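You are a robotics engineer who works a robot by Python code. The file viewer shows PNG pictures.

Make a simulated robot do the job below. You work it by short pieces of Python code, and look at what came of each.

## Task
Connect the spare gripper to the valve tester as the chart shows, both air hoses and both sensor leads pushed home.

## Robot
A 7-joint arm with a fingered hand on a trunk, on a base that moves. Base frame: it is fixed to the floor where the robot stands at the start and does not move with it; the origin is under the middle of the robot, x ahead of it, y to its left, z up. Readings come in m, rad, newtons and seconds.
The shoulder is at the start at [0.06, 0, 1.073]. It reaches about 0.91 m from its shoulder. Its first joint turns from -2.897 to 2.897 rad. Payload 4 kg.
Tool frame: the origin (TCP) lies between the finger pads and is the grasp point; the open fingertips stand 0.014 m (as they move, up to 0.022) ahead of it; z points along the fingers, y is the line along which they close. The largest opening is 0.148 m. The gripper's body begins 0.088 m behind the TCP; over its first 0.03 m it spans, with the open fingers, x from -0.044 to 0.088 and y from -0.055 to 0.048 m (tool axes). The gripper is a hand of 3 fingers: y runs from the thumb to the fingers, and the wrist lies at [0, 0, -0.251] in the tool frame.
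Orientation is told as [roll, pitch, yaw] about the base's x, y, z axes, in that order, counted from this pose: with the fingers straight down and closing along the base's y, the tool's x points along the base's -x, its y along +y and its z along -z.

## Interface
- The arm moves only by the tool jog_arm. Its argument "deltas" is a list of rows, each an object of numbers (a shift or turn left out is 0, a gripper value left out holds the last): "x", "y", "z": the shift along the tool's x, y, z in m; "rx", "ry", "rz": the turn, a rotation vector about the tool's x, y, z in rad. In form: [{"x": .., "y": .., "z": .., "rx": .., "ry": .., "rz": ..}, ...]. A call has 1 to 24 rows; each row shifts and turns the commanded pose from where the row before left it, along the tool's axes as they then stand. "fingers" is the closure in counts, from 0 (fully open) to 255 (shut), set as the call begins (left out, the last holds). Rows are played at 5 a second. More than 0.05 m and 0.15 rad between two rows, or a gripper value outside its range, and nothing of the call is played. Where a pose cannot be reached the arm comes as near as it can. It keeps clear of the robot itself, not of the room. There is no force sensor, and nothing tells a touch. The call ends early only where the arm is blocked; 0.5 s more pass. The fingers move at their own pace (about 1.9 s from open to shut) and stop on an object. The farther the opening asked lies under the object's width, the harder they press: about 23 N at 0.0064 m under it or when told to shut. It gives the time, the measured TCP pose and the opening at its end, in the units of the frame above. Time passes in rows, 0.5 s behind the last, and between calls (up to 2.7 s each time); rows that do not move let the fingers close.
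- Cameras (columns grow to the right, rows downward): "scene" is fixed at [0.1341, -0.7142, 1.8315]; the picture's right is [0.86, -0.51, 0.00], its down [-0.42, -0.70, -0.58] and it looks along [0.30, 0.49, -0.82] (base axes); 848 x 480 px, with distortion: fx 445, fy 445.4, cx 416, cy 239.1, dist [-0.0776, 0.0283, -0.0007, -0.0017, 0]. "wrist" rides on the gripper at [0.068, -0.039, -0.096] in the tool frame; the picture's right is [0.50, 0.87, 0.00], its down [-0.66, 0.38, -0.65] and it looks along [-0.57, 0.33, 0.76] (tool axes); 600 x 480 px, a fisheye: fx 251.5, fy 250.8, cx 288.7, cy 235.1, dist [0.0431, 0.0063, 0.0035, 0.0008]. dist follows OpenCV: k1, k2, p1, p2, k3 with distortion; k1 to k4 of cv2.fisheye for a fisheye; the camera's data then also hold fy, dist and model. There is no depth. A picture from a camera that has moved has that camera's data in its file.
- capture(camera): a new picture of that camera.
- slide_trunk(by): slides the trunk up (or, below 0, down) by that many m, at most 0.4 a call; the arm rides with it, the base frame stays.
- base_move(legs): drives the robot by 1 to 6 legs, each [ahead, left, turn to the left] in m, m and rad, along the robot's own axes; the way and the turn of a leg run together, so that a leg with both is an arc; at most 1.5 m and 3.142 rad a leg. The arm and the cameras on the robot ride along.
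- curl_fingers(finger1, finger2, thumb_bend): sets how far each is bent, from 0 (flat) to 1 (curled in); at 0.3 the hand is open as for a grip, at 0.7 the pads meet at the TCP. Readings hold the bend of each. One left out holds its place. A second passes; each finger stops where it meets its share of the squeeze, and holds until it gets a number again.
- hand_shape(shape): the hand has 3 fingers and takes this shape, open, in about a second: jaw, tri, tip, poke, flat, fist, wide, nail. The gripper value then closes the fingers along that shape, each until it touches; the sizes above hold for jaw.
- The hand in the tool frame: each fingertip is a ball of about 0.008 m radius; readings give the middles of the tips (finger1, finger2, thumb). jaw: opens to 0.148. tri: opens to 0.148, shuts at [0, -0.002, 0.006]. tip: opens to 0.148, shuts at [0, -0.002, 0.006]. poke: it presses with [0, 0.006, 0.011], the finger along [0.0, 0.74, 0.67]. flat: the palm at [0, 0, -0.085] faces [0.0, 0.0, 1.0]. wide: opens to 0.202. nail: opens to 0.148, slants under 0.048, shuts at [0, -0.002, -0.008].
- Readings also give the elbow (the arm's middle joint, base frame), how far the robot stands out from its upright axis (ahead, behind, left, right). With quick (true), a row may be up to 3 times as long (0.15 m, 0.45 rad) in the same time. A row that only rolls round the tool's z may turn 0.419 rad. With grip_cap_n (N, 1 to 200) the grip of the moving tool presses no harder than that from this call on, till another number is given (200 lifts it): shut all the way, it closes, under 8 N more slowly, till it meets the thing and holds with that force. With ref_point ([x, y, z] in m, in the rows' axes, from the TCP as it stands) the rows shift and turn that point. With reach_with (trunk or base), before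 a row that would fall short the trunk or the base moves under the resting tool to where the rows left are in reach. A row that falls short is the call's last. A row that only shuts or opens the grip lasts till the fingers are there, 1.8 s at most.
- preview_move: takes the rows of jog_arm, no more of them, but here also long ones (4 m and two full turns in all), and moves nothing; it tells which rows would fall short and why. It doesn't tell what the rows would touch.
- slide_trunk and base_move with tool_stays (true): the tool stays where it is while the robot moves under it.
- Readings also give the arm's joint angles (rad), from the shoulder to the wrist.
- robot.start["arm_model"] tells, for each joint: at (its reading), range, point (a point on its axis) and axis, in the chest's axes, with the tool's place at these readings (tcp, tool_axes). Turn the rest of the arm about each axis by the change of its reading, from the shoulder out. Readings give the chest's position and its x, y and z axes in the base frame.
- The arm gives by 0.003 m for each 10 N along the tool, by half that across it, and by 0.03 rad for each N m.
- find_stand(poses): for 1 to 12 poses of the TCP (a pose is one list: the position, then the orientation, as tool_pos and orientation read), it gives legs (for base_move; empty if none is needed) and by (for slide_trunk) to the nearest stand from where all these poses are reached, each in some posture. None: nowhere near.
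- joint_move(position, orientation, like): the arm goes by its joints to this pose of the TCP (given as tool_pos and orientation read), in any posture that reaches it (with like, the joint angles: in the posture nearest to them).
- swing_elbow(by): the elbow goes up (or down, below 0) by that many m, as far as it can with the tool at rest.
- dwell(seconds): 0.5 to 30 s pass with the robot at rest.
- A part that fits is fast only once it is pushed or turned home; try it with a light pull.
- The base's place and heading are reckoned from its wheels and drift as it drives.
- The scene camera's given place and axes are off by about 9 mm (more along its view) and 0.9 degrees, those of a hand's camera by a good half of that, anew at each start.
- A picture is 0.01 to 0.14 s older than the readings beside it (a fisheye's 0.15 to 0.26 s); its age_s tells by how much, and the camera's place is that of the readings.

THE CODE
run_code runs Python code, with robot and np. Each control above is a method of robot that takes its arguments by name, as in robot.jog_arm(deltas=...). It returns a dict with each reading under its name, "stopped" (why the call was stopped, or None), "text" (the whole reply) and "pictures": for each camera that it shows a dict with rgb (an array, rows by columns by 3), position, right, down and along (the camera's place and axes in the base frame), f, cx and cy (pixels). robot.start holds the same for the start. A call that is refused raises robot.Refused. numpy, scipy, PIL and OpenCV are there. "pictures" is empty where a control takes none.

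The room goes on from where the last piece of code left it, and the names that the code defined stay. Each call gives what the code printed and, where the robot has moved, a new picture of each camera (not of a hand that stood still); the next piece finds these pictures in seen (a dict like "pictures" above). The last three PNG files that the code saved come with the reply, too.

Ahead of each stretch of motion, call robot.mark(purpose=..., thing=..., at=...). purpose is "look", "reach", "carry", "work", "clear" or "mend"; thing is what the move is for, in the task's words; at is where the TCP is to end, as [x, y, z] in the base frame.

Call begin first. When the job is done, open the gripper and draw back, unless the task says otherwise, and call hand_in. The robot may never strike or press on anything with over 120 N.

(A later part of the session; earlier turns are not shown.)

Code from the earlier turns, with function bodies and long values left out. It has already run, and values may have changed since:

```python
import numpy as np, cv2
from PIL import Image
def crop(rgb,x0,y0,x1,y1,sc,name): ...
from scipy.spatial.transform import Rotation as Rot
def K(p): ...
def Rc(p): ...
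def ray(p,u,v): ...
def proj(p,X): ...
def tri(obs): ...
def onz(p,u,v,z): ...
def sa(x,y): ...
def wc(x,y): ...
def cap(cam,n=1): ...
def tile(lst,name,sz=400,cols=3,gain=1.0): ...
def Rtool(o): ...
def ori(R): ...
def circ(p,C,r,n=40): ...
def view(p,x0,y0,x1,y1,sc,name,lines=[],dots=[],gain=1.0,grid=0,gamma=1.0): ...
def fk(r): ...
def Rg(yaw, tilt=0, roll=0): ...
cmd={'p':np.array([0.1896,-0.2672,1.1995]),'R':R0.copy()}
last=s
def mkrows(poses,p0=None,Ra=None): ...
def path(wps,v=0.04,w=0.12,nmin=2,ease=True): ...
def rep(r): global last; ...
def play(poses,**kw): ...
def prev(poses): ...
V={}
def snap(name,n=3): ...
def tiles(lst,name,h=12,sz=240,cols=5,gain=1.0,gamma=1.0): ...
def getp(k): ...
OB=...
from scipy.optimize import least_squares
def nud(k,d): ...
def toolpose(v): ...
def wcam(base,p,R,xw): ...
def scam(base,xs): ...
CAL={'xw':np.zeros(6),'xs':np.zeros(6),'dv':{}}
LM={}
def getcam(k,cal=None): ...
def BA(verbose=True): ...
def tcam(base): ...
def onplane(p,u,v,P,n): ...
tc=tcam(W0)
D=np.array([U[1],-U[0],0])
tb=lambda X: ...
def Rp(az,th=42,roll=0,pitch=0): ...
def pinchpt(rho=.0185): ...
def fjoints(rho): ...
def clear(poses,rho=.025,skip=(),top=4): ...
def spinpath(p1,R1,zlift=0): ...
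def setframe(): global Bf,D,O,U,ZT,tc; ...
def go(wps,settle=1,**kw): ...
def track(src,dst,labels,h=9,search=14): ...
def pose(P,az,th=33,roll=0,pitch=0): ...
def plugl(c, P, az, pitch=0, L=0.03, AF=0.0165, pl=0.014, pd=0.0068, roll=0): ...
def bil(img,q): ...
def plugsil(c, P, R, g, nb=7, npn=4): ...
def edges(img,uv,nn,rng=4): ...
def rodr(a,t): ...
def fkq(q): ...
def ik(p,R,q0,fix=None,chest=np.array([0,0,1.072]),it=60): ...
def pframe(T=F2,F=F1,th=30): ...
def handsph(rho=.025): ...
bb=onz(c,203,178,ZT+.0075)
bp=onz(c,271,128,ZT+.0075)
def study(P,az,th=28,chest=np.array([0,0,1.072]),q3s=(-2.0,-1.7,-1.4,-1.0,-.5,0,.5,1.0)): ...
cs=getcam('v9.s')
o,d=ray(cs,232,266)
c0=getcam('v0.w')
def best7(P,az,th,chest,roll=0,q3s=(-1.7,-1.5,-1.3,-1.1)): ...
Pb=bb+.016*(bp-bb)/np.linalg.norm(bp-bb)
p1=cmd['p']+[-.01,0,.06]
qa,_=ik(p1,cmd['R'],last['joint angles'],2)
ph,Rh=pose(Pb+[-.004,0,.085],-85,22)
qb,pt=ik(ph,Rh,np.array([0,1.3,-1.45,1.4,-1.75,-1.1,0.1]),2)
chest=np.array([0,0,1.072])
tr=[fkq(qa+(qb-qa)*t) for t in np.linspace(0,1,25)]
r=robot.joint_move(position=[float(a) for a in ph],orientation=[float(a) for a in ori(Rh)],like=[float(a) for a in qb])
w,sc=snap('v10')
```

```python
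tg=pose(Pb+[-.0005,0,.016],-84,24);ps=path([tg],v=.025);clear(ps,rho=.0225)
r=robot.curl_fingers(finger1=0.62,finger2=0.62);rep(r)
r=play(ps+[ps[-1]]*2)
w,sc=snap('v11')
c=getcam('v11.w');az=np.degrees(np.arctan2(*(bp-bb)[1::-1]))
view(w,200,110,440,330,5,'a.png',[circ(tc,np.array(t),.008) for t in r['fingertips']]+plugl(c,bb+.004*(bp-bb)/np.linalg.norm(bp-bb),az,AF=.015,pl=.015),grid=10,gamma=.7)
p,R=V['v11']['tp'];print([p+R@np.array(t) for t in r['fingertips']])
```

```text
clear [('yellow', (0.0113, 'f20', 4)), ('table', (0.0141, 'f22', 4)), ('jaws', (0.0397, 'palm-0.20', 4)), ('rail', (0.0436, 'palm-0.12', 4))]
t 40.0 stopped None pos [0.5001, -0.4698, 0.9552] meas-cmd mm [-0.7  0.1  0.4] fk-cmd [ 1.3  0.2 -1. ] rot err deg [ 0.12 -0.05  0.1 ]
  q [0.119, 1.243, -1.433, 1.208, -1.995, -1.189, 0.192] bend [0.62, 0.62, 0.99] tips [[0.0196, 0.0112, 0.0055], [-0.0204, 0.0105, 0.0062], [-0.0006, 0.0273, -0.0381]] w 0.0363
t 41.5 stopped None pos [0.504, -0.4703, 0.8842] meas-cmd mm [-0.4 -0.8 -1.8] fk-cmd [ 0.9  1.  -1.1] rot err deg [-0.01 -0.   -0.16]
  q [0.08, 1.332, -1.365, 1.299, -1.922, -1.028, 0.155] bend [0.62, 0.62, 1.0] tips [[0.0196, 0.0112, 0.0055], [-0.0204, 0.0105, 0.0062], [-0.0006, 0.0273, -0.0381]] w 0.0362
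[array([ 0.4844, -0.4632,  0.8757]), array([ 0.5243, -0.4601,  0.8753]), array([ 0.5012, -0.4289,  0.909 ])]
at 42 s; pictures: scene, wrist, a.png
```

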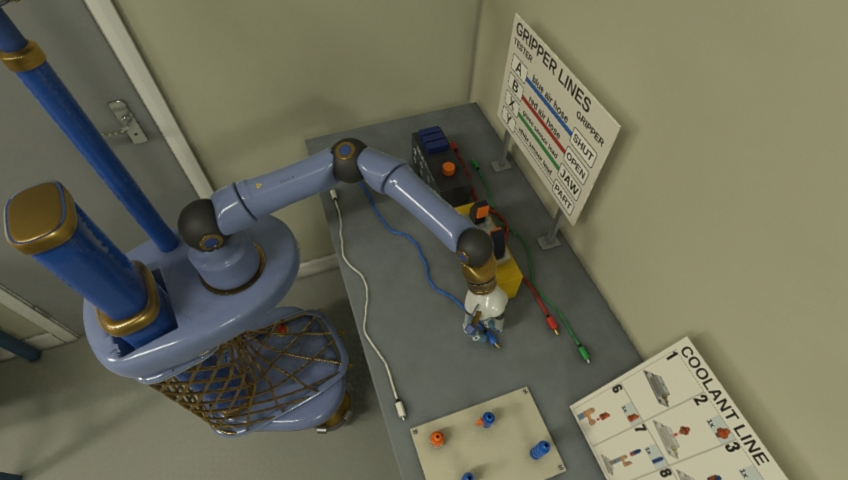

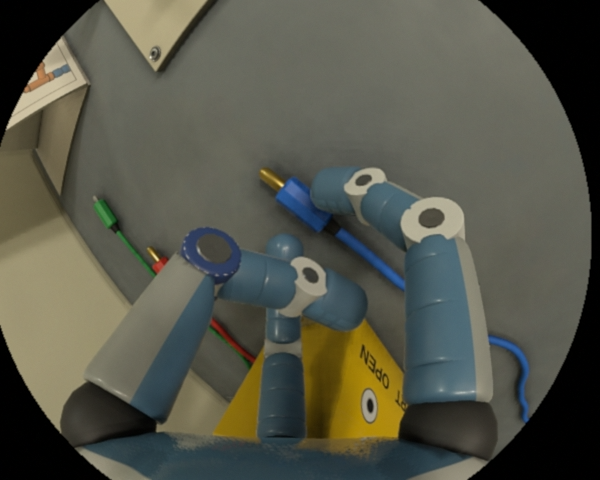

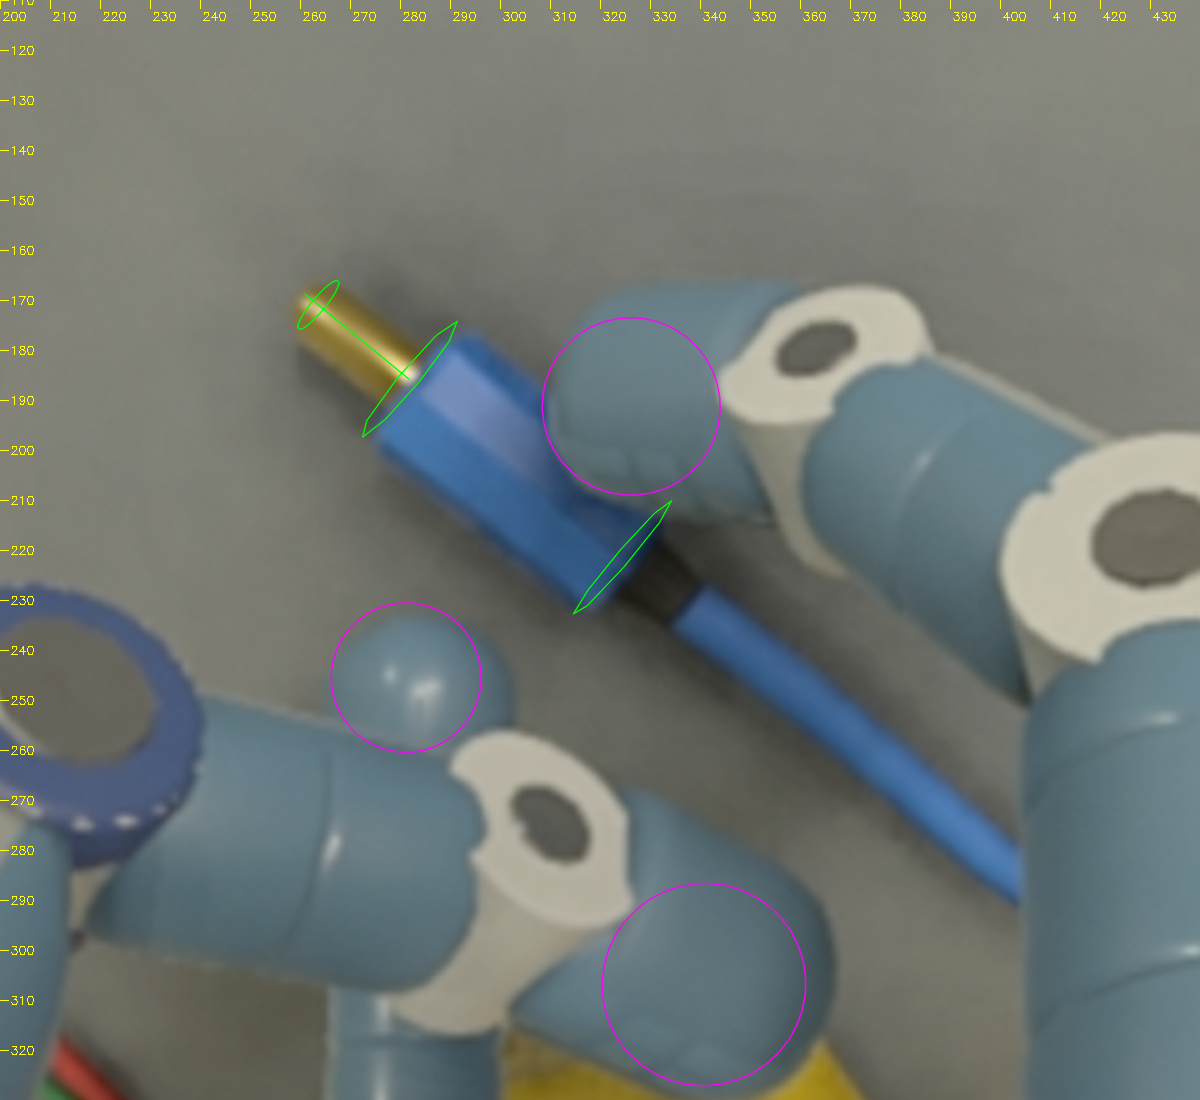

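```python
r=go([(cmd['p']+[.0003,.0015,-.0132],None)],v=.005,nmin=3,settle=1)
w,sc=snap('v12',1)
im1=view(w,230,140,390,280,5,None,gamma=.7)
r=robot.curl_fingers(finger1=0.69,finger2=0.69);rep(r)
w,sc=snap('v13',1)
im2=view(w,230,140,390,280,5,None,gamma=.7)
Image.fromarray(np.hstack([im1,im2])).save('a.png')
```

```text
t 42.9 stopped None pos [0.5047, -0.4685, 0.8728] meas-cmd mm [ 0.  -0.5 -0. ] fk-cmd [ 0.2 -0.1 -0. ] rot err deg [-0.01 -0.   -0.16]
  q [0.08, 1.347, -1.351, 1.306, -1.909, -1.009, 0.152] bend [0.62, 0.62, 1.0] tips [[0.0196, 0.0112, 0.0055], [-0.0204, 0.0105, 0.0062], [-0.0006, 0.0273, -0.0381]] w 0.0362
t 44.2 stopped None pos [0.5046, -0.4685, 0.8731] meas-cmd mm [-0.1 -0.5  0.3] fk-cmd [ 0.  -0.6  0.6] rot err deg [-0.01 -0.   -0.16]
  q [0.08, 1.346, -1.351, 1.307, -1.909, -1.007, 0.152] bend [0.68, 0.64, 1.0] tips [[0.0105, 0.0047, 0.007], [-0.0154, 0.0045, 0.0092], [-0.0006, 0.0273, -0.0381]] w 0.0369
at 44 s; pictures: scene, wrist, a.png
```

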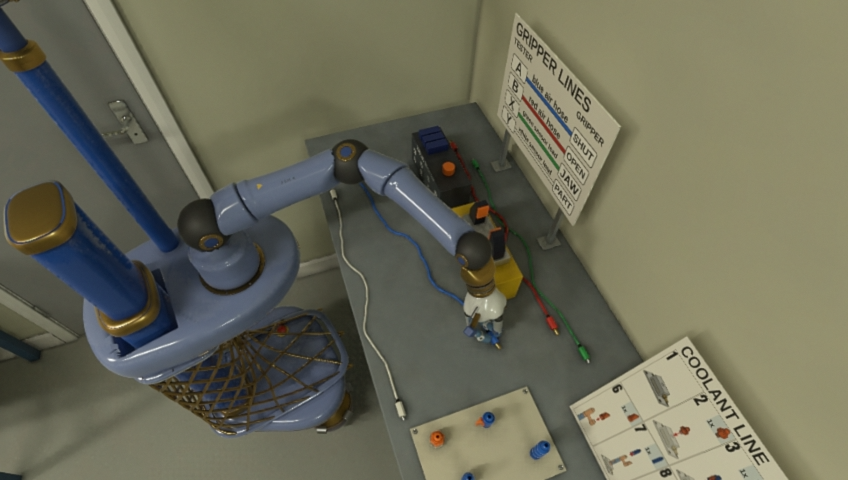

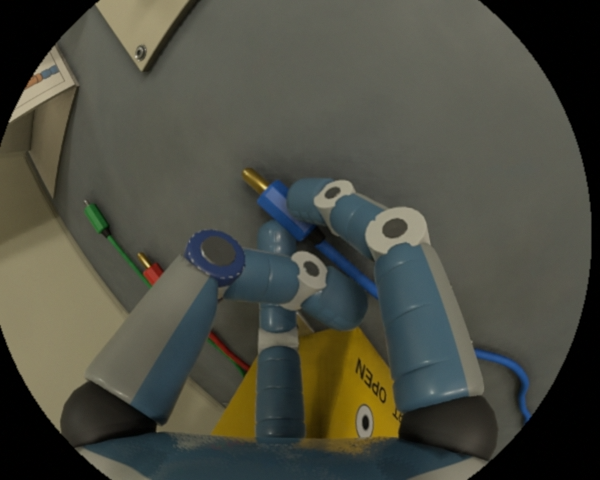

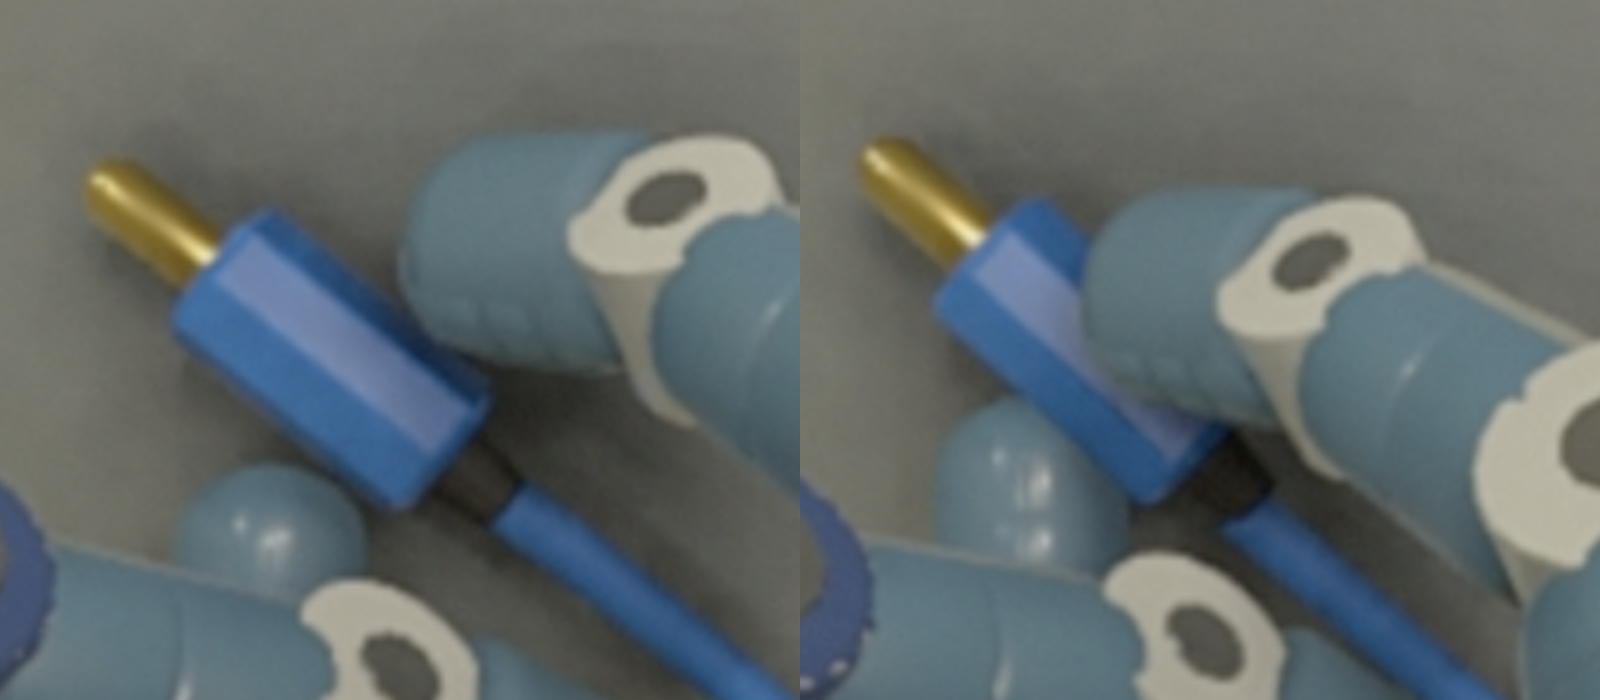

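```python
robot.mark(purpose='carry',thing='blue air hose plug to the gripper port SHUT',at=[float(a) for a in pose(LM['SHUT']-.02*D,-12.7,24)[0]])
r=go([(cmd['p']+[-.012,0,.04],None)],v=.012,settle=2)
w,sc=snap('v14')
view(w,210,130,390,290,6,'a.png',[circ(tc,np.array(t),.008) for t in r['fingertips']],grid=10,gamma=.7)
view(sc,430,260,530,360,9,'b.png',grid=10)
```

```text
t 46.2 stopped None pos [0.4937, -0.4676, 0.9116] meas-cmd mm [ 1.   0.4 -1.2] fk-cmd [ 0.7 -0.7 -0.9] rot err deg [-0.01 -0.   -0.16]
  q [0.07, 1.281, -1.388, 1.335, -1.948, -1.052, 0.124] bend [0.69, 0.64, 1.0] tips [[0.0064, 0.0069, 0.0059], [-0.0153, 0.0042, 0.0096], [-0.0006, 0.0273, -0.0381]] w 0.0341
at 46 s; pictures: scene, wrist, a.png, b.png
```

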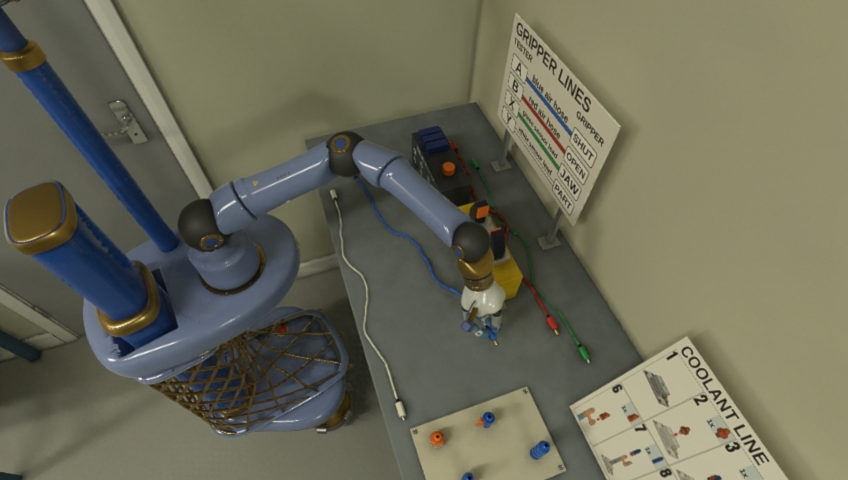

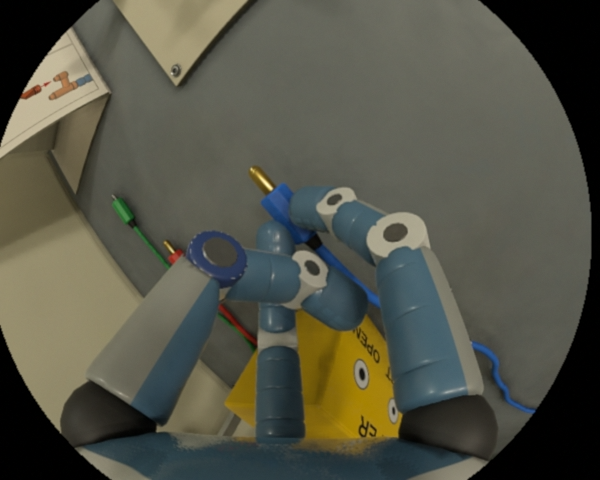

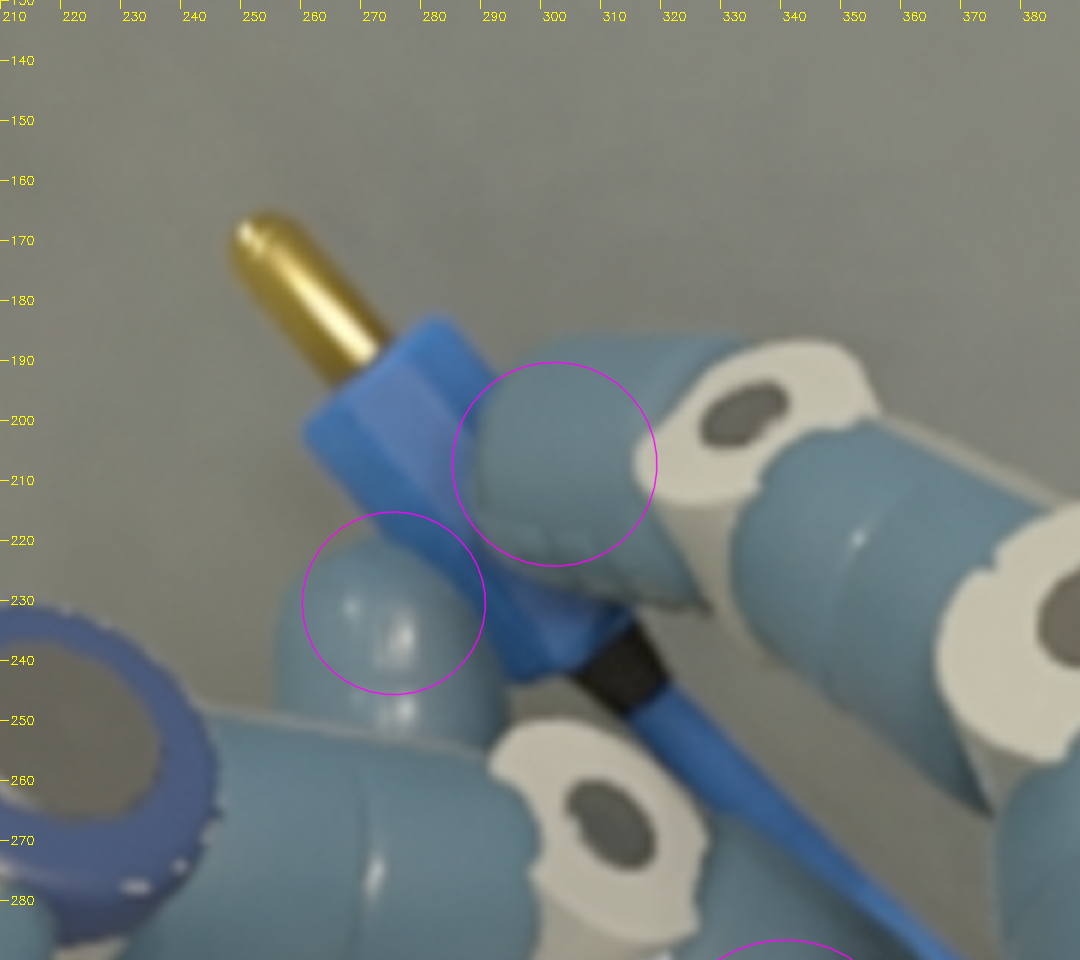

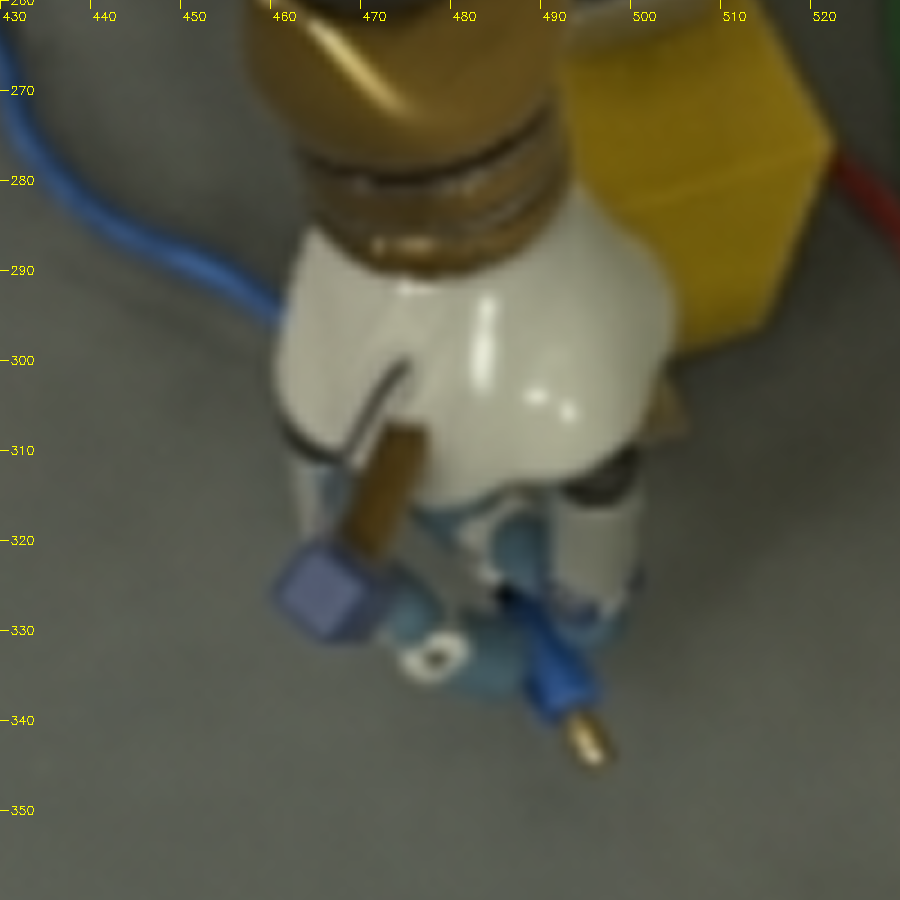

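```python
view(V['v12']['w'],238,163,348,258,11,'a.png',grid=5,gamma=.75)
view(V['v9']['w'],185,115,280,195,12,'b.png',grid=5,gamma=.75)
view(V['v14']['w'],238,158,348,258,11,'c.png',grid=5,gamma=.75)
```

```text
at 46 s; pictures: a.png, b.png, c.png
```

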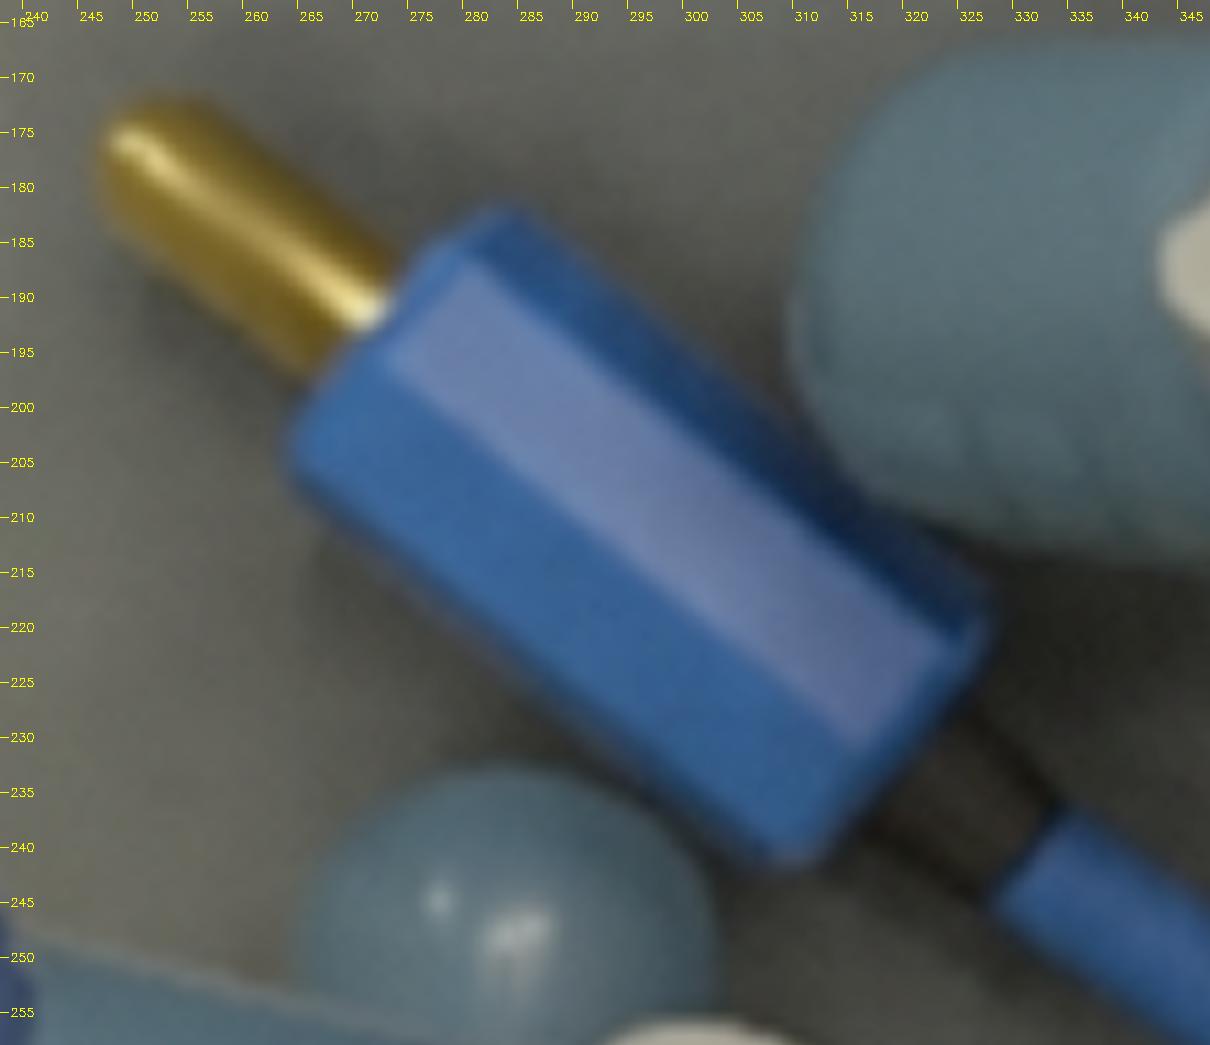

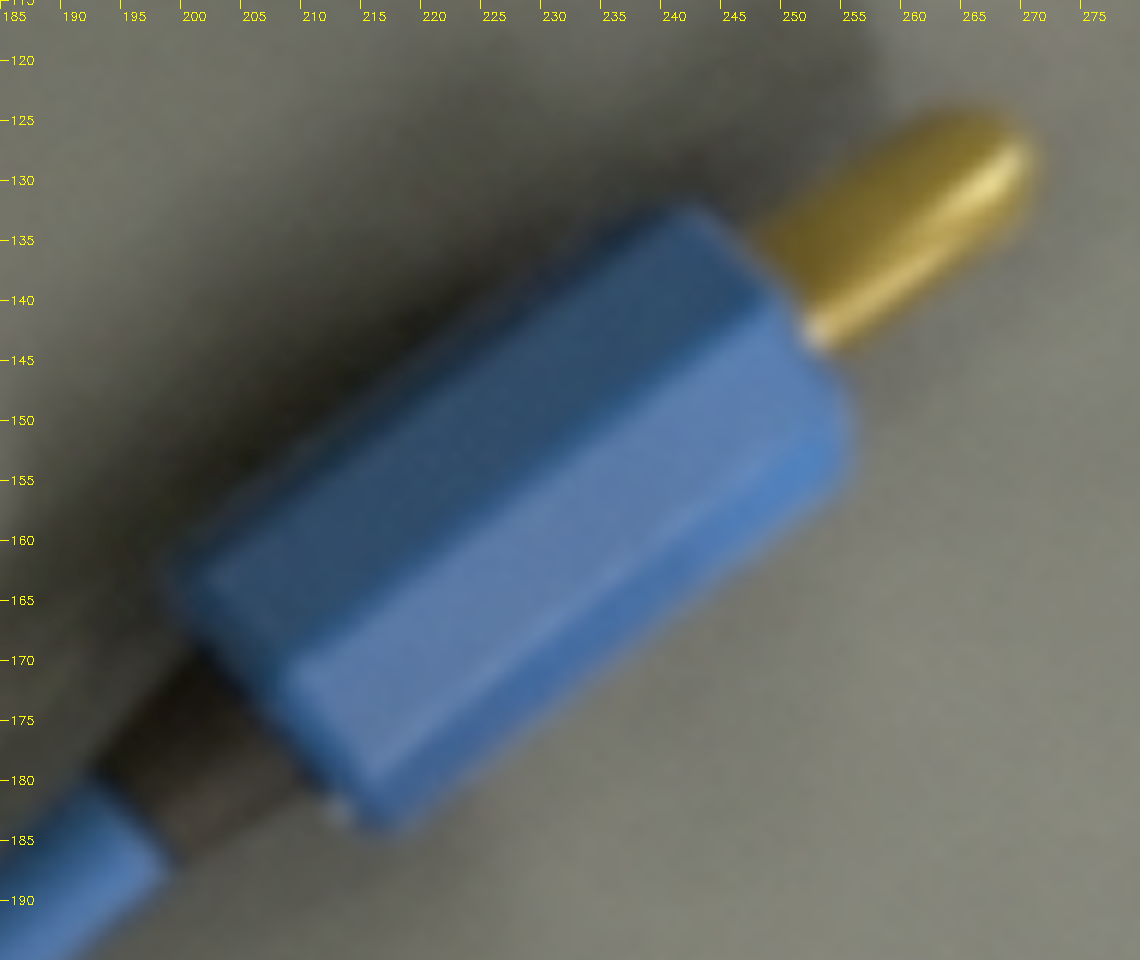

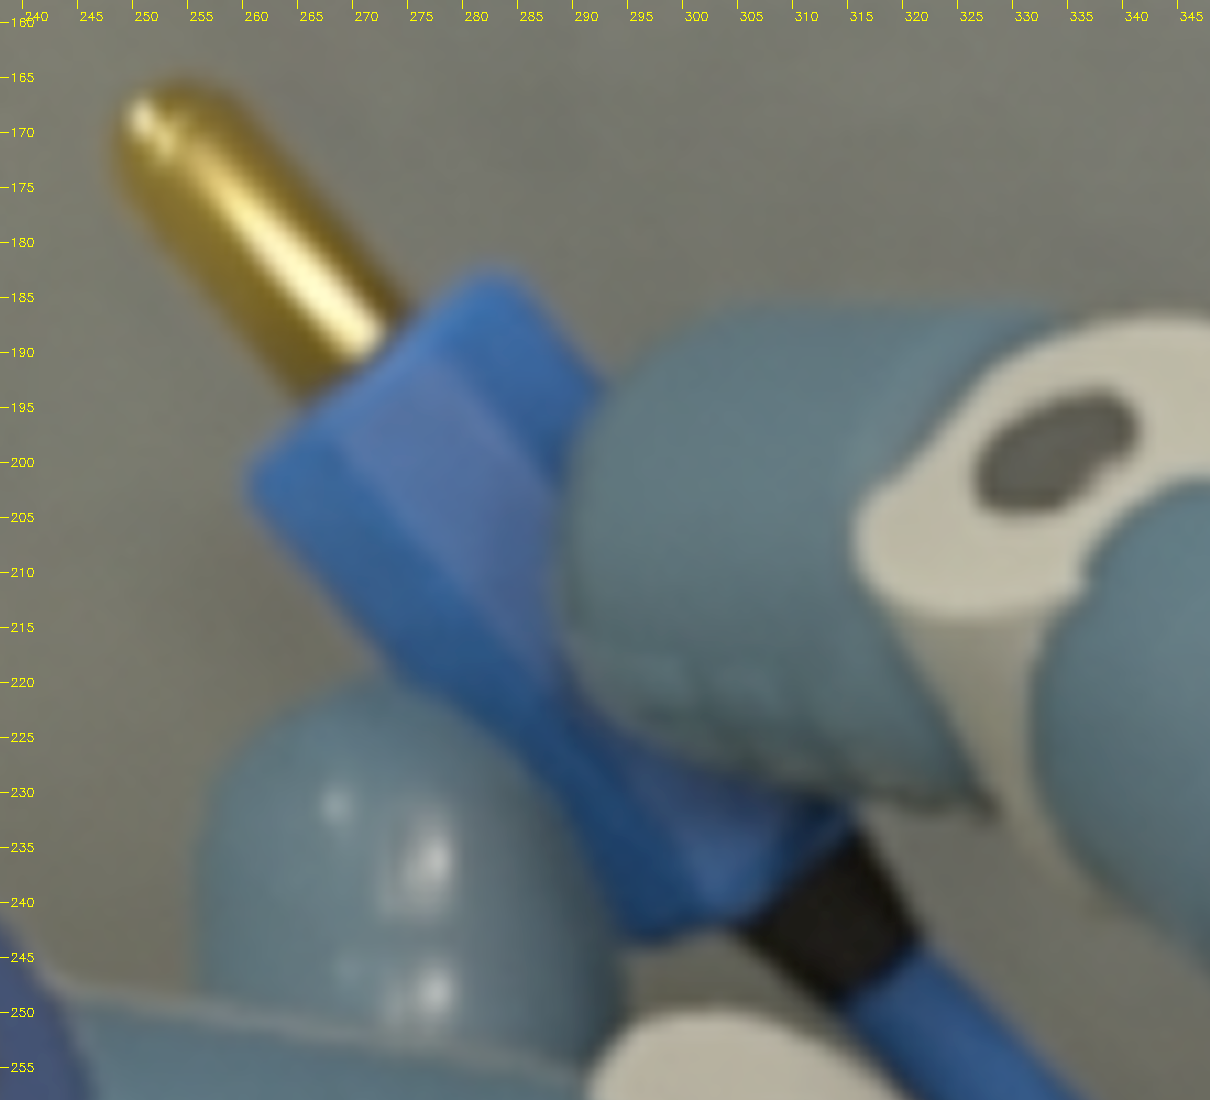

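```python
# plug frame: origin at the centre of the body's front face, x along the pin
def plugedges(c,P,R,g):
    L,AF,pl,pd,ch,tr,bl=g;o=(np.array(c['position'])-P)@R
    an=np.radians(22.5+45*np.arange(8));rr=AF/2/np.cos(np.pi/8);r2=rr-ch
    rings=[(-L,r2),(-L+ch,rr),(-ch,rr),(0,r2)]
    Vx=np.array([[[x,r*np.cos(a),r*np.sin(a)] for a in an] for x,r in rings])
    def vis(i,k):
        if i==-1: return o[0]<-L
        if i==3: return o[0]>0
        a,b,cc=Vx[i,k%8],Vx[i,(k+1)%8],Vx[i+1,k%8];n=np.cross(b-a,cc-a);n*=np.sign(n[1:]@a[1:]);v=o-a
        return n@v/np.linalg.norm(n)/np.linalg.norm(v)>0.0
    def cosv(i,k):
        a=Vx[i,k%8];am=an[k%8]+np.pi/8;v=o-a;return (np.cos(am)*v[1]+np.sin(am)*v[2])/np.linalg.norm(v)
    E=[]
    for k in range(8):
        v1,v2=vis(1,k-1),vis(1,k)
        if v1!=v2: E+=[('s',1,k,2,k,t) for t in np.linspace(.06,.94,10)]
        elif v1 and min(cosv(1,k-1),cosv(1,k))>.35: E+=[('c',1,k,2,k,t) for t in np.linspace(.1,.9,6)]
    for i in range(4):
        for k in range(8):
            v1,v2=vis(i-1,k),vis(i,k)
            if v1!=v2 or (v1 and v2 and i in(0,3) and cosv(1,k)>.2): E+=[('r' if i<2 else 'f',i,k,i,(k+1)%8,t) for t in(.25,.5,.75)]
    E+=[('p',sg,x) for sg in(1,-1) for x in np.linspace(.25,1-tr/pl-.03,5)]+[('t',a) for a in np.radians([-60,-40,-20,0,20,40,60])]+[('b',a) for a in(-.5,0,.5)]
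    return E
def edgepts(c,P,R,g,E):
    L,AF,pl,pd,ch,tr,bl=g;o=(np.array(c['position'])-P)@R
    an=np.radians(22.5+45*np.arange(8));rr=AF/2/np.cos(np.pi/8);r2=rr-ch
    Vx=np.array([[[x,r*np.cos(a),r*np.sin(a)] for a in an] for x,r in[(-L,r2),(-L+ch,rr),(-ch,rr),(0,r2)]])
    ex=np.array([1.,0,0]);w=np.array([0,o[1],o[2]]);w/=np.linalg.norm(w);n=np.cross(ex,w);X=[];T=[]
    for e in E:
        if e[0] in 'scrf':
            a,b=Vx[e[1],e[2]],Vx[e[3],e[4]];X.append(a+(b-a)*e[5]);T.append(b-a)
        elif e[0]=='p': X.append(ex*e[2]*pl+e[1]*n*pd/2);T.append(ex)
        elif e[0]=='t':
            C=ex*(pl-tr);v=o-C;v/=np.linalg.norm(v);m=np.cross(v,n);m*=np.sign(m[0]);dd=np.cos(e[1])*m+np.sin(e[1])*n;rad=dd*[0,1,1]
            X.append(C+dd*tr+(pd/2-tr)*rad/max(np.linalg.norm(rad),.5));T.append(-np.sin(e[1])*m+np.cos(e[1])*n)
        else: X.append(-ex*(L+bl)+.003*(np.cos(e[1])*w+np.sin(e[1])*n));T.append(-np.sin(e[1])*w+np.cos(e[1])*n)
    X=P+np.array(X)@R.T;T=np.array(T)@R.T;T/=np.linalg.norm(T,axis=1)[:,None]
    uv=proj(c,X);t=proj(c,X+1e-4*T)-uv;t/=np.linalg.norm(t,axis=1)[:,None]+1e-12
    return uv,np.stack([-t[:,1],t[:,0]],1)
def masked(uv,masks):
    m=np.zeros(len(uv),bool)
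    for (u,v,r) in masks: m|=np.hypot(uv[:,0]-u,uv[:,1]-v)<r
    return m
def RZ(az,pitch,roll): return Rot.from_euler('ZYX',[az,-pitch,roll],degrees=True).as_matrix()
def fitplug(views,x0,g0,freeg=False,rngs=(4,3,2,1.5),prior=None,minst=6,show=None,sc=8):
    # views: list of (cam, masks, has_offset); x=[P(3),az,pitch,roll]
    x=np.array(x0,float);g=np.array(g0,float);sx=np.array([1e-3]*3+[1,1,1]);nv=len(views);off=np.zeros((nv,3))
    for rng in rngs:
        M=[]
        for (c,masks),of in zip(views,off):
            R=RZ(*x[3:]);E=plugedges(c,x[:3]+of,R,g);uv,nn=edgepts(c,x[:3]+of,R,g,E);q,st=edges(c['rgb'],uv,nn,rng)
            ok=~masked(uv,masks)&(st>minst);M.append(([e for e,k in zip(E,ok) if k],q[ok],np.minimum(st[ok]/15,1)))
        def res(z):
            xx=x+z[:6]*sx;gg=g+z[6:13]*1e-3*freeg;oo=off+z[13:].reshape(-1,3)*1e-3*(nv>1);o=[z[6:13]/3,(oo/.0005).ravel()*.3,z[13:]*1e-3]
            for (c,masks),(E,q,wt),of in zip(views,M,oo):
                uv,nn=edgepts(c,xx[:3]+of,RZ(*xx[3:]),gg,E);o.append(wt*((q-uv)*nn).sum(1))
            if prior: o.append(.3*np.ravel(prior(xx)))
            return np.concatenate(o)
        sol=least_squares(res,np.zeros(13+3*nv),loss='cauchy',f_scale=.4,diff_step=None)
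        x=x+sol.x[:6]*sx;g=g+sol.x[6:13]*1e-3*freeg;off=off+sol.x[13:].reshape(-1,3)*1e-3*(nv>1)
    J=sol.jac[:,:6];C=np.linalg.inv(J.T@J+1e-6*np.eye(6))*.35**2
    print('fit',x.round(4),'sd',np.sqrt(np.diag(C)).round(2),'med res',np.median(np.abs(sol.fun[13+6*nv-6:])).round(2),'n',[len(m[0]) for m in M])
    if freeg: print('g',g*1e3,off*1e3)
    if show:
        ims=[]
        for (c,masks),(E,q,wt),of in zip(views,M,off):
            R=RZ(*x[3:]);uv,nn=edgepts(c,x[:3]+of,R,g,plugedges(c,x[:3]+of,R,g));u,v=proj(c,x[:3]-.012*R[:,0])
            ims.append(view(c,u-50,v-50,u+50.01,v+50.01,sc,None,[(np.array([a-1.2*np.array([b[1],-b[0]]),a+1.2*np.array([b[1],-b[0]])]),(0,255,0)) for a,b in zip(uv,nn)],dots=[q],gamma=.75))
        Image.fromarray(np.hstack(ims)).save(show)
    return x,g
for k in('v9','v10','v11','v12'): OB.setdefault(k+'.w',{})
track('v5.w','v9.w',['pl2','sc2','pl3','sc3','tab1','tab2','yb'],h=6,search=5)
OB['v10.w']={'pl2':(208.5,80.5),'sc2':(207,65.5),'yb':(364.3,256.7),'OPEN':(378.5,321.5),'cc1':(137,85.5)}
OB['v11.w']={'pl2':(158.5,71.5),'sc2':(154.3,53),'OPEN':(370,405.5),'cc1':(89,82.5)}
OB['v12.w']={'pl2':(144,72),'sc2':(139,52.3),'OPEN':(365,422.5),'cc1':(78,85)}
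tiles([(getp(k),*OB[k][l],k[:4]+l) for k in('v10.w','v11.w','v12.w') for l in OB[k]],'a.png',h=10,sz=200,cols=5,gamma=.8)
```

```text
pl2 [374.4  74.7] pred err -0.6 0.1 0.98
sc2 [384.5  84.1] pred err -0.9 0.2 0.94
pl3 [464.5  68.8] pred err -0.7 0.2 0.98
sc3 [463.1  75.8] pred err -0.7 0.6 0.93
tab1 [75.2 71. ] pred err -0.2 0.0 0.99
tab2 [ 92.4 115.2] pred err -0.2 0.0 0.98
yb [ 80.2 193.3] pred err -0.8 0.4 0.95
at 46 s; pictures: a.png
```

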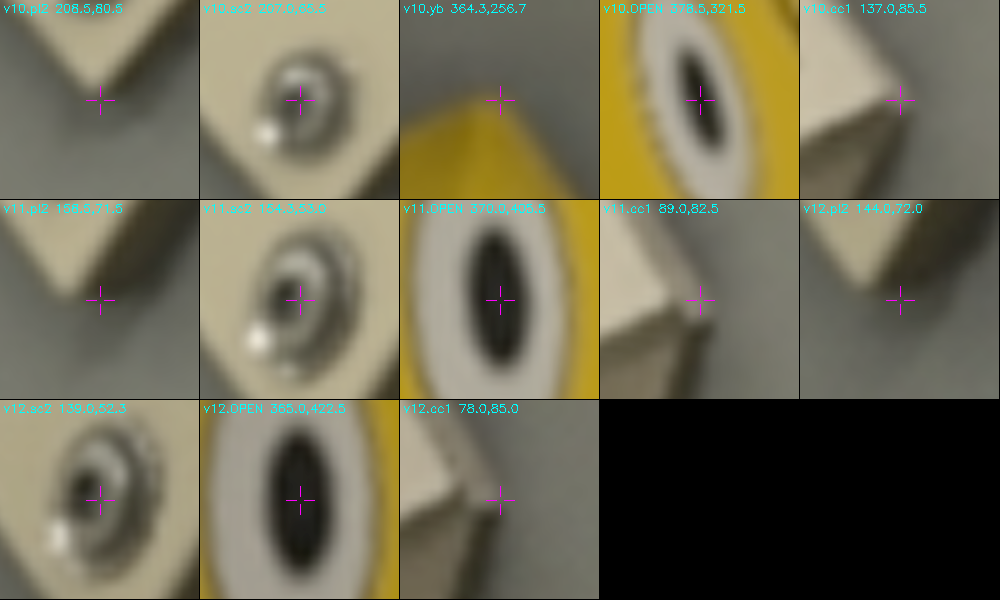

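```python
nud('v10.w',{'pl2':(0,2),'sc2':(0,1),'yb':(-5,-10),'OPEN':(1,1),'cc1':(-5,-5)})
nud('v11.w',{'pl2':(-33,2),'sc2':(-8,0),'OPEN':(-2,-2),'cc1':(-25,5)})
nud('v12.w',{'pl2':(-36,-5),'sc2':(-8,-3),'OPEN':(-1,2),'cc1':(-32,-6)})
BA(False);setframe();print({k:(CAL['dv'][k]*1e3).round(1) for k in('v9','v10','v11','v12')})
c9,c11,c12=getcam('v9.w'),getcam('v11.w'),getcam('v12.w')
a=(bp-bb)/np.linalg.norm(bp-bb)
x,GA=fitplug([(c9,[]),(c11,[(330,191,25)]),(c12,[(330,191,23)])],[*(bb+.034*a),-86.5,0,0],[.030,.015,.015,.0068,.001,.003,.008],freeg=True,show='a.png',sc=5)
XT=x
```

```text
cost 36.1 n 169 xw [-0.0061  0.0062  0.0044  0.0037 -0.0033  0.006 ] +- [0.0004 0.0004 0.0007 0.0015 0.0017 0.0022] 
xs [ 0.0094  0.0012 -0.0031  0.0048 -0.0112 -0.0058] +- [0.0062 0.0031 0.0036 0.0037 0.0055 0.0037]
ZT 0.8537266362394669 az -12.679144794313604
{'v9': array([ 0. , -0.1,  0.2, -0.5,  0. ,  0.1]), 'v10': array([-0.2,  0.2, -0.1,  0.1,  0.1,  0.2]), 'v11': array([ 0.2, -0. , -0.3,  0.4,  0.1, -0.3]), 'v12': array([-0.3, -0.2,  0.3, -0.2, -0. , -0.2])}
fit [  0.5051  -0.4808   0.8601 -85.1259   1.7443  -4.5406] sd [0.04 0.03 0.08 0.15 0.26 0.48] med res 0.27 n [84, 60, 73]
g [29.5036 14.3552 15.7655  1.6952 -0.5513  1.3415  8.2905] [[ 0.0801 -0.2543 -0.2056]
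 [-0.1267  0.0602  0.1134]
 [ 0.0434  0.1731  0.0785]]
at 46 s; pictures: a.png
```

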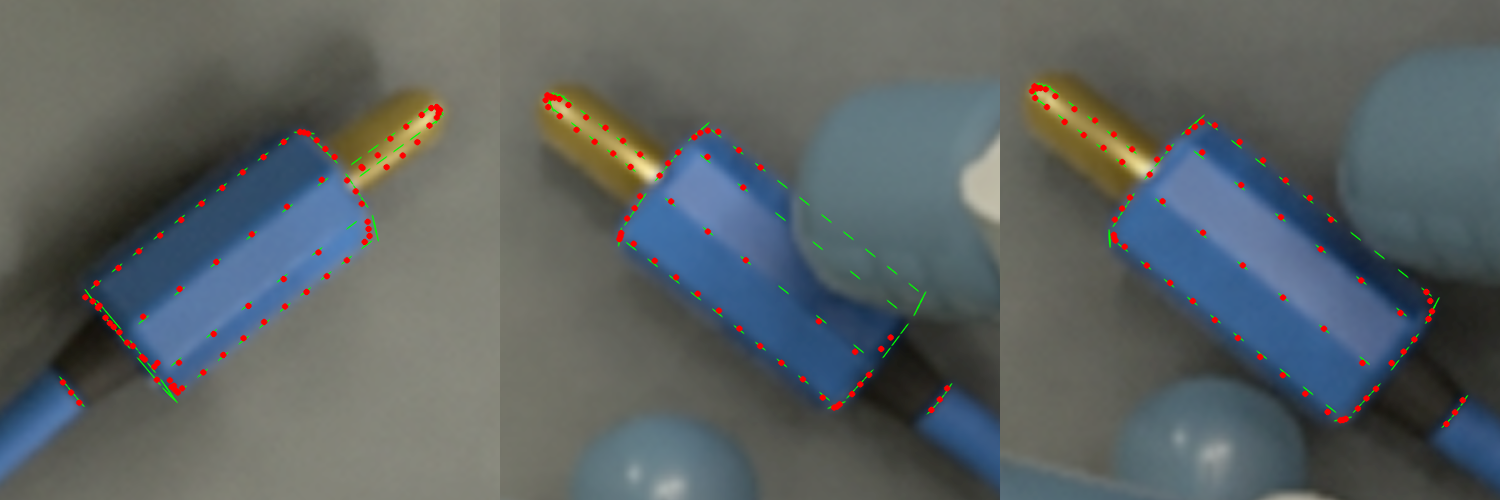

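```python
def featimgs(img,pin='gold'):
    f=cv2.GaussianBlur(img.astype(np.float32),(0,0),.6);lg=np.log(f+12)
    m=lg.mean(2,keepdims=True);body=np.concatenate([(lg-m)*110,m*70],2)
    if pin=='gold':
        y=np.minimum((f[...,0]+f[...,1])/2-f[...,2],55);pinf=np.dstack([y*2,0*y,0*y,0*y])
    else: pinf=body
    return body.astype(np.float32),pinf.astype(np.float32)
def edges2(F,uv,nn,E,rng):
    ss=np.arange(-rng-1,rng+1.01,.25);out=[];st=[]
    for q,n,e in zip(uv,nn,E):
        f=F[1] if e[0] in 'pt' else F[0]
        t=np.array([-n[1],n[0]]);pr=np.mean([bil(f,q+k*t+np.outer(ss,n)) for k in(-.8,0,.8)],0)
        gr=np.linalg.norm(pr[4:]-pr[:-4],axis=1);x=ss[2:-2];j=gr[2:-2].argmax()+2
        wv=np.maximum(gr[max(j-5,0):j+6]-.6*gr[j],0)+1e-9;out.append(q+n*(wv@x[max(j-5,0):j+6])/wv.sum());st.append(gr[j]*(2<j<len(gr)-3))
    return np.array(out),np.array(st)
def fitplug(views,x0,g0,freeg=False,rngs=(3,2.5,2,2),prior=None,minst=4,show=None,sc=8,pin='gold',skip=''):
    x=np.array(x0,float);g=np.array(g0,float);sx=np.array([1e-3]*3+[1,1,1]);nv=len(views);off=np.zeros((nv,3))
    fg=np.array([1,1,1,1,0,0,1.])*freeg;FS=[featimgs(c['rgb'],pin) for c,m in views]
    for rng in rngs:
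        M=[]
        for (c,masks),of,F in zip(views,off,FS):
            R=RZ(*x[3:]);E=[e for e in plugedges(c,x[:3]+of,R,g) if e[0] not in skip];uv,nn=edgepts(c,x[:3]+of,R,g,E);q,st=edges2(F,uv,nn,E,rng)
            ok=~masked(uv,masks)&(st>minst);M.append(([e for e,k in zip(E,ok) if k],q[ok],np.minimum(st[ok]/12,1)))
        def res(z):
            xx=x+z[:6]*sx;gg=g+z[6:13]*1e-3*fg;oo=off+z[13:].reshape(-1,3)*1e-3*(nv>1);o=[z[6:13]/3,(oo/.0004).ravel()*.3,z[13:]*1e-3]
            for (c,masks),(E,q,wt),of in zip(views,M,oo):
                uv,nn=edgepts(c,xx[:3]+of,RZ(*xx[3:]),gg,E);o.append(wt*((q-uv)*nn).sum(1))
            if prior: o.append(.3*np.ravel(prior(xx)))
            return np.concatenate(o)
        sol=least_squares(res,np.zeros(13+3*nv),loss='cauchy',f_scale=.5)
        x=x+sol.x[:6]*sx;g=g+sol.x[6:13]*1e-3*fg;off=off+sol.x[13:].reshape(-1,3)*1e-3*(nv>1)
    J=sol.jac[:,:6];C=np.linalg.inv(J.T@J+1e-6*np.eye(6))*.35**2
    print('fit',x.round(4),'sd',np.sqrt(np.diag(C)).round(2),'med res',np.median(np.abs(sol.fun[7+6*nv:])).round(2),'n',[len(m[0]) for m in M])
    if freeg: print('g',g*1e3,(off*1e3).ravel())
    ims=[]
    for (c,masks),(E,q,wt),of in zip(views,M,off):
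        R=RZ(*x[3:]);uv,nn=edgepts(c,x[:3]+of,R,g,plugedges(c,x[:3]+of,R,g));u,v=np.round(proj(c,x[:3]-.012*R[:,0]))
        ims.append(view(c,u-60,v-60,u+60,v+60,sc,None,[(np.array([a-1.2*np.array([b[1],-b[0]]),a+1.2*np.array([b[1],-b[0]])]),(0,255,0)) for a,b in zip(uv,nn)],dots=[q],gamma=.75))
    fitplug.im=np.hstack(ims)
    if show: Image.fromarray(fitplug.im).save(show)
    return x,g
XT,GA=fitplug([(c9,[]),(c11,[(330,191,25)]),(c12,[(330,191,23)])],[.5051,-.4808,.8603,-86,0,0],[.0295,.0148,.0155,.0066,.0008,.003,.008],freeg=True,show='a.png',sc=4.5)
for c,m in((c9,[]),(c11,[(330,191,25)]),(c12,[(330,191,23)])): fitplug([(c,m)],XT,GA)
```

```text
fit [  0.5057  -0.4811   0.8601 -85.0702   1.4123  -0.7701] sd [0.04 0.03 0.07 0.13 0.24 0.4 ] med res 0.24 n [86, 62, 73]
g [30.4093 15.1077 15.7588  6.7547  0.8     3.      7.2197] [ 0.1605 -0.1911 -0.242  -0.1234  0.0019  0.1286 -0.0325  0.1887  0.0916]
fit [  0.5059  -0.4813   0.8597 -84.5141   3.0679  -0.0878] sd [0.12 0.07 0.32 0.26 0.46 0.69] med res 0.19 n [85]
fit [  0.5056  -0.4811   0.8603 -84.6102   1.3725  -1.4675] sd [0.16 0.05 0.3  0.47 0.82 0.75] med res 0.19 n [62]
fit [  0.5057  -0.4809   0.8602 -85.0565   0.4067  -0.4883] sd [0.15 0.05 0.26 0.45 0.73 0.67] med res 0.26 n [73]
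at 46 s; pictures: a.png
```

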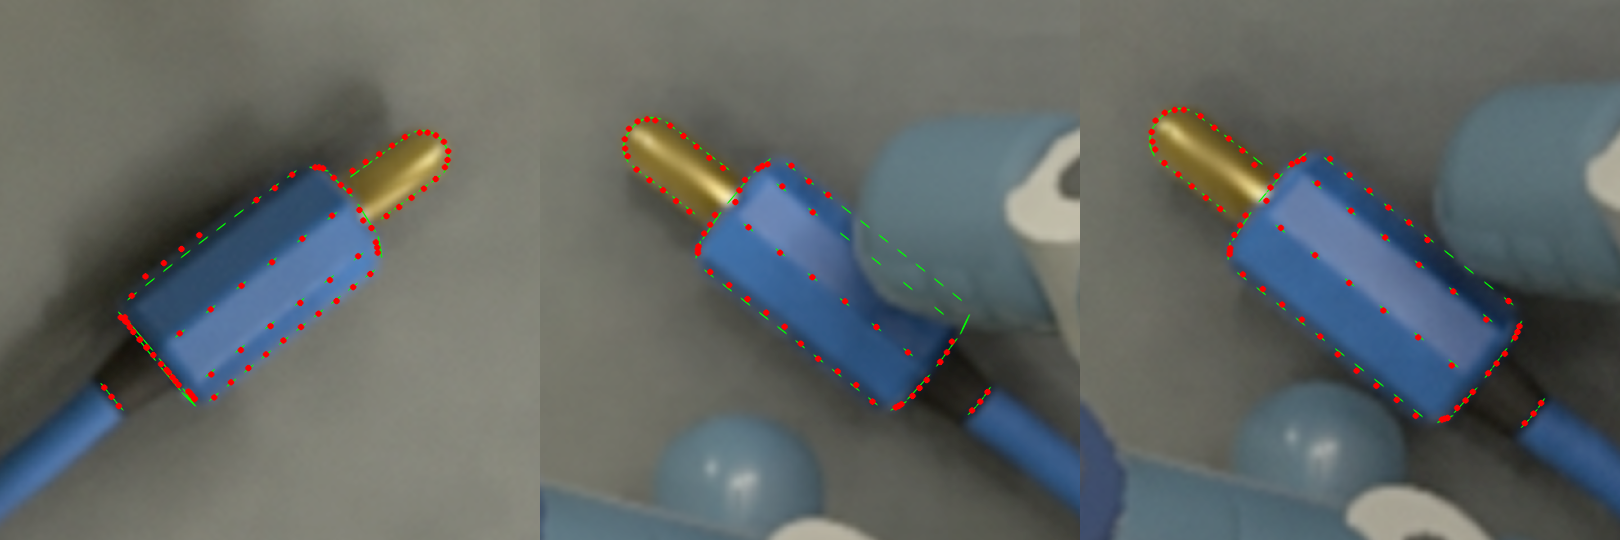

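```python
def tipsrel(k,x):
    c=getcam(k+'.w');p,R=V[k]['tp'];d=CAL['dv'].get(k,np.zeros(6))
    T=np.array([p+d[:3]+R@np.array(t) for t in V[k]['r']['fingertips'][:2]])
    print(k,'tips in plug frame mm',((T-x[:3])@RZ(x[3],x[4],0)*1e3).round(1).tolist())
def initfrom(c,uvtip,uvrear,Pmid,Ltot,pl,sign=0):
    # axis through Pmid's depth
    o,d1=ray(c,*uvtip);o,d2=ray(c,*uvrear);dm=np.linalg.norm(Pmid-o)
    f=lambda z:[np.linalg.norm(z[0]*d1-z[1]*d2)-Ltot,(.25*z[0]+.75*z[1])-dm]
    z=least_squares(f,[dm+.01*(1+sign),dm]).x;A=o+z[0]*d1;B=o+z[1]*d2;a=(A-B)/np.linalg.norm(A-B)
    return [*(A-pl*a),np.degrees(np.arctan2(a[1],a[0])),np.degrees(np.arcsin(a[2])),0]
tipsrel('v12',XT)
c13=getcam('v13.w');c14=getcam('v14.w')
x13,_=fitplug([(c13,[(311,199,27),(274,241,22),(330,215,22)])],[*(XT[:3]+[.001,-.002,0]),-89,0,0],GA,rngs=(5,4,3,2,2),sc=5);im=fitplug.im;tipsrel('v13',x13)
x0=x13.copy();x0[:3]+=V['v14']['tp'][0]-V['v13']['tp'][0];x0[3]=-97;x0[4]=5
x14,_=fitplug([(c14,[(311,208,25),(274,240,23),(330,222,18),(330,275,18)])],x0,GA,rngs=(7,5,4,3,2,2),sc=5);tipsrel('v14',x14)
Image.fromarray(np.hstack([im,fitplug.im])).save('a.png')
```

```text
v12 tips in plug frame mm [[-20.4, -19.9, 4.0], [-20.1, 20.1, 3.7]]
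fit [  0.5073  -0.4845   0.8602 -90.1391   0.179   -7.5768] sd [0.18 0.06 0.28 0.52 0.71 0.71] med res 0.17 n [54]
v13 tips in plug frame mm [[-16.5, -13.2, 4.7], [-18.1, 12.6, 2.8]]
fit [  0.4945  -0.4823   0.898  -99.1264   3.719  -18.3541] sd [0.2  0.07 0.32 0.34 0.64 0.57] med res 0.32 n [63]
v14 tips in plug frame mm [[-15.3, -10.8, 7.0], [-17.2, 11.2, 4.8]]
at 46 s; pictures: a.png
```

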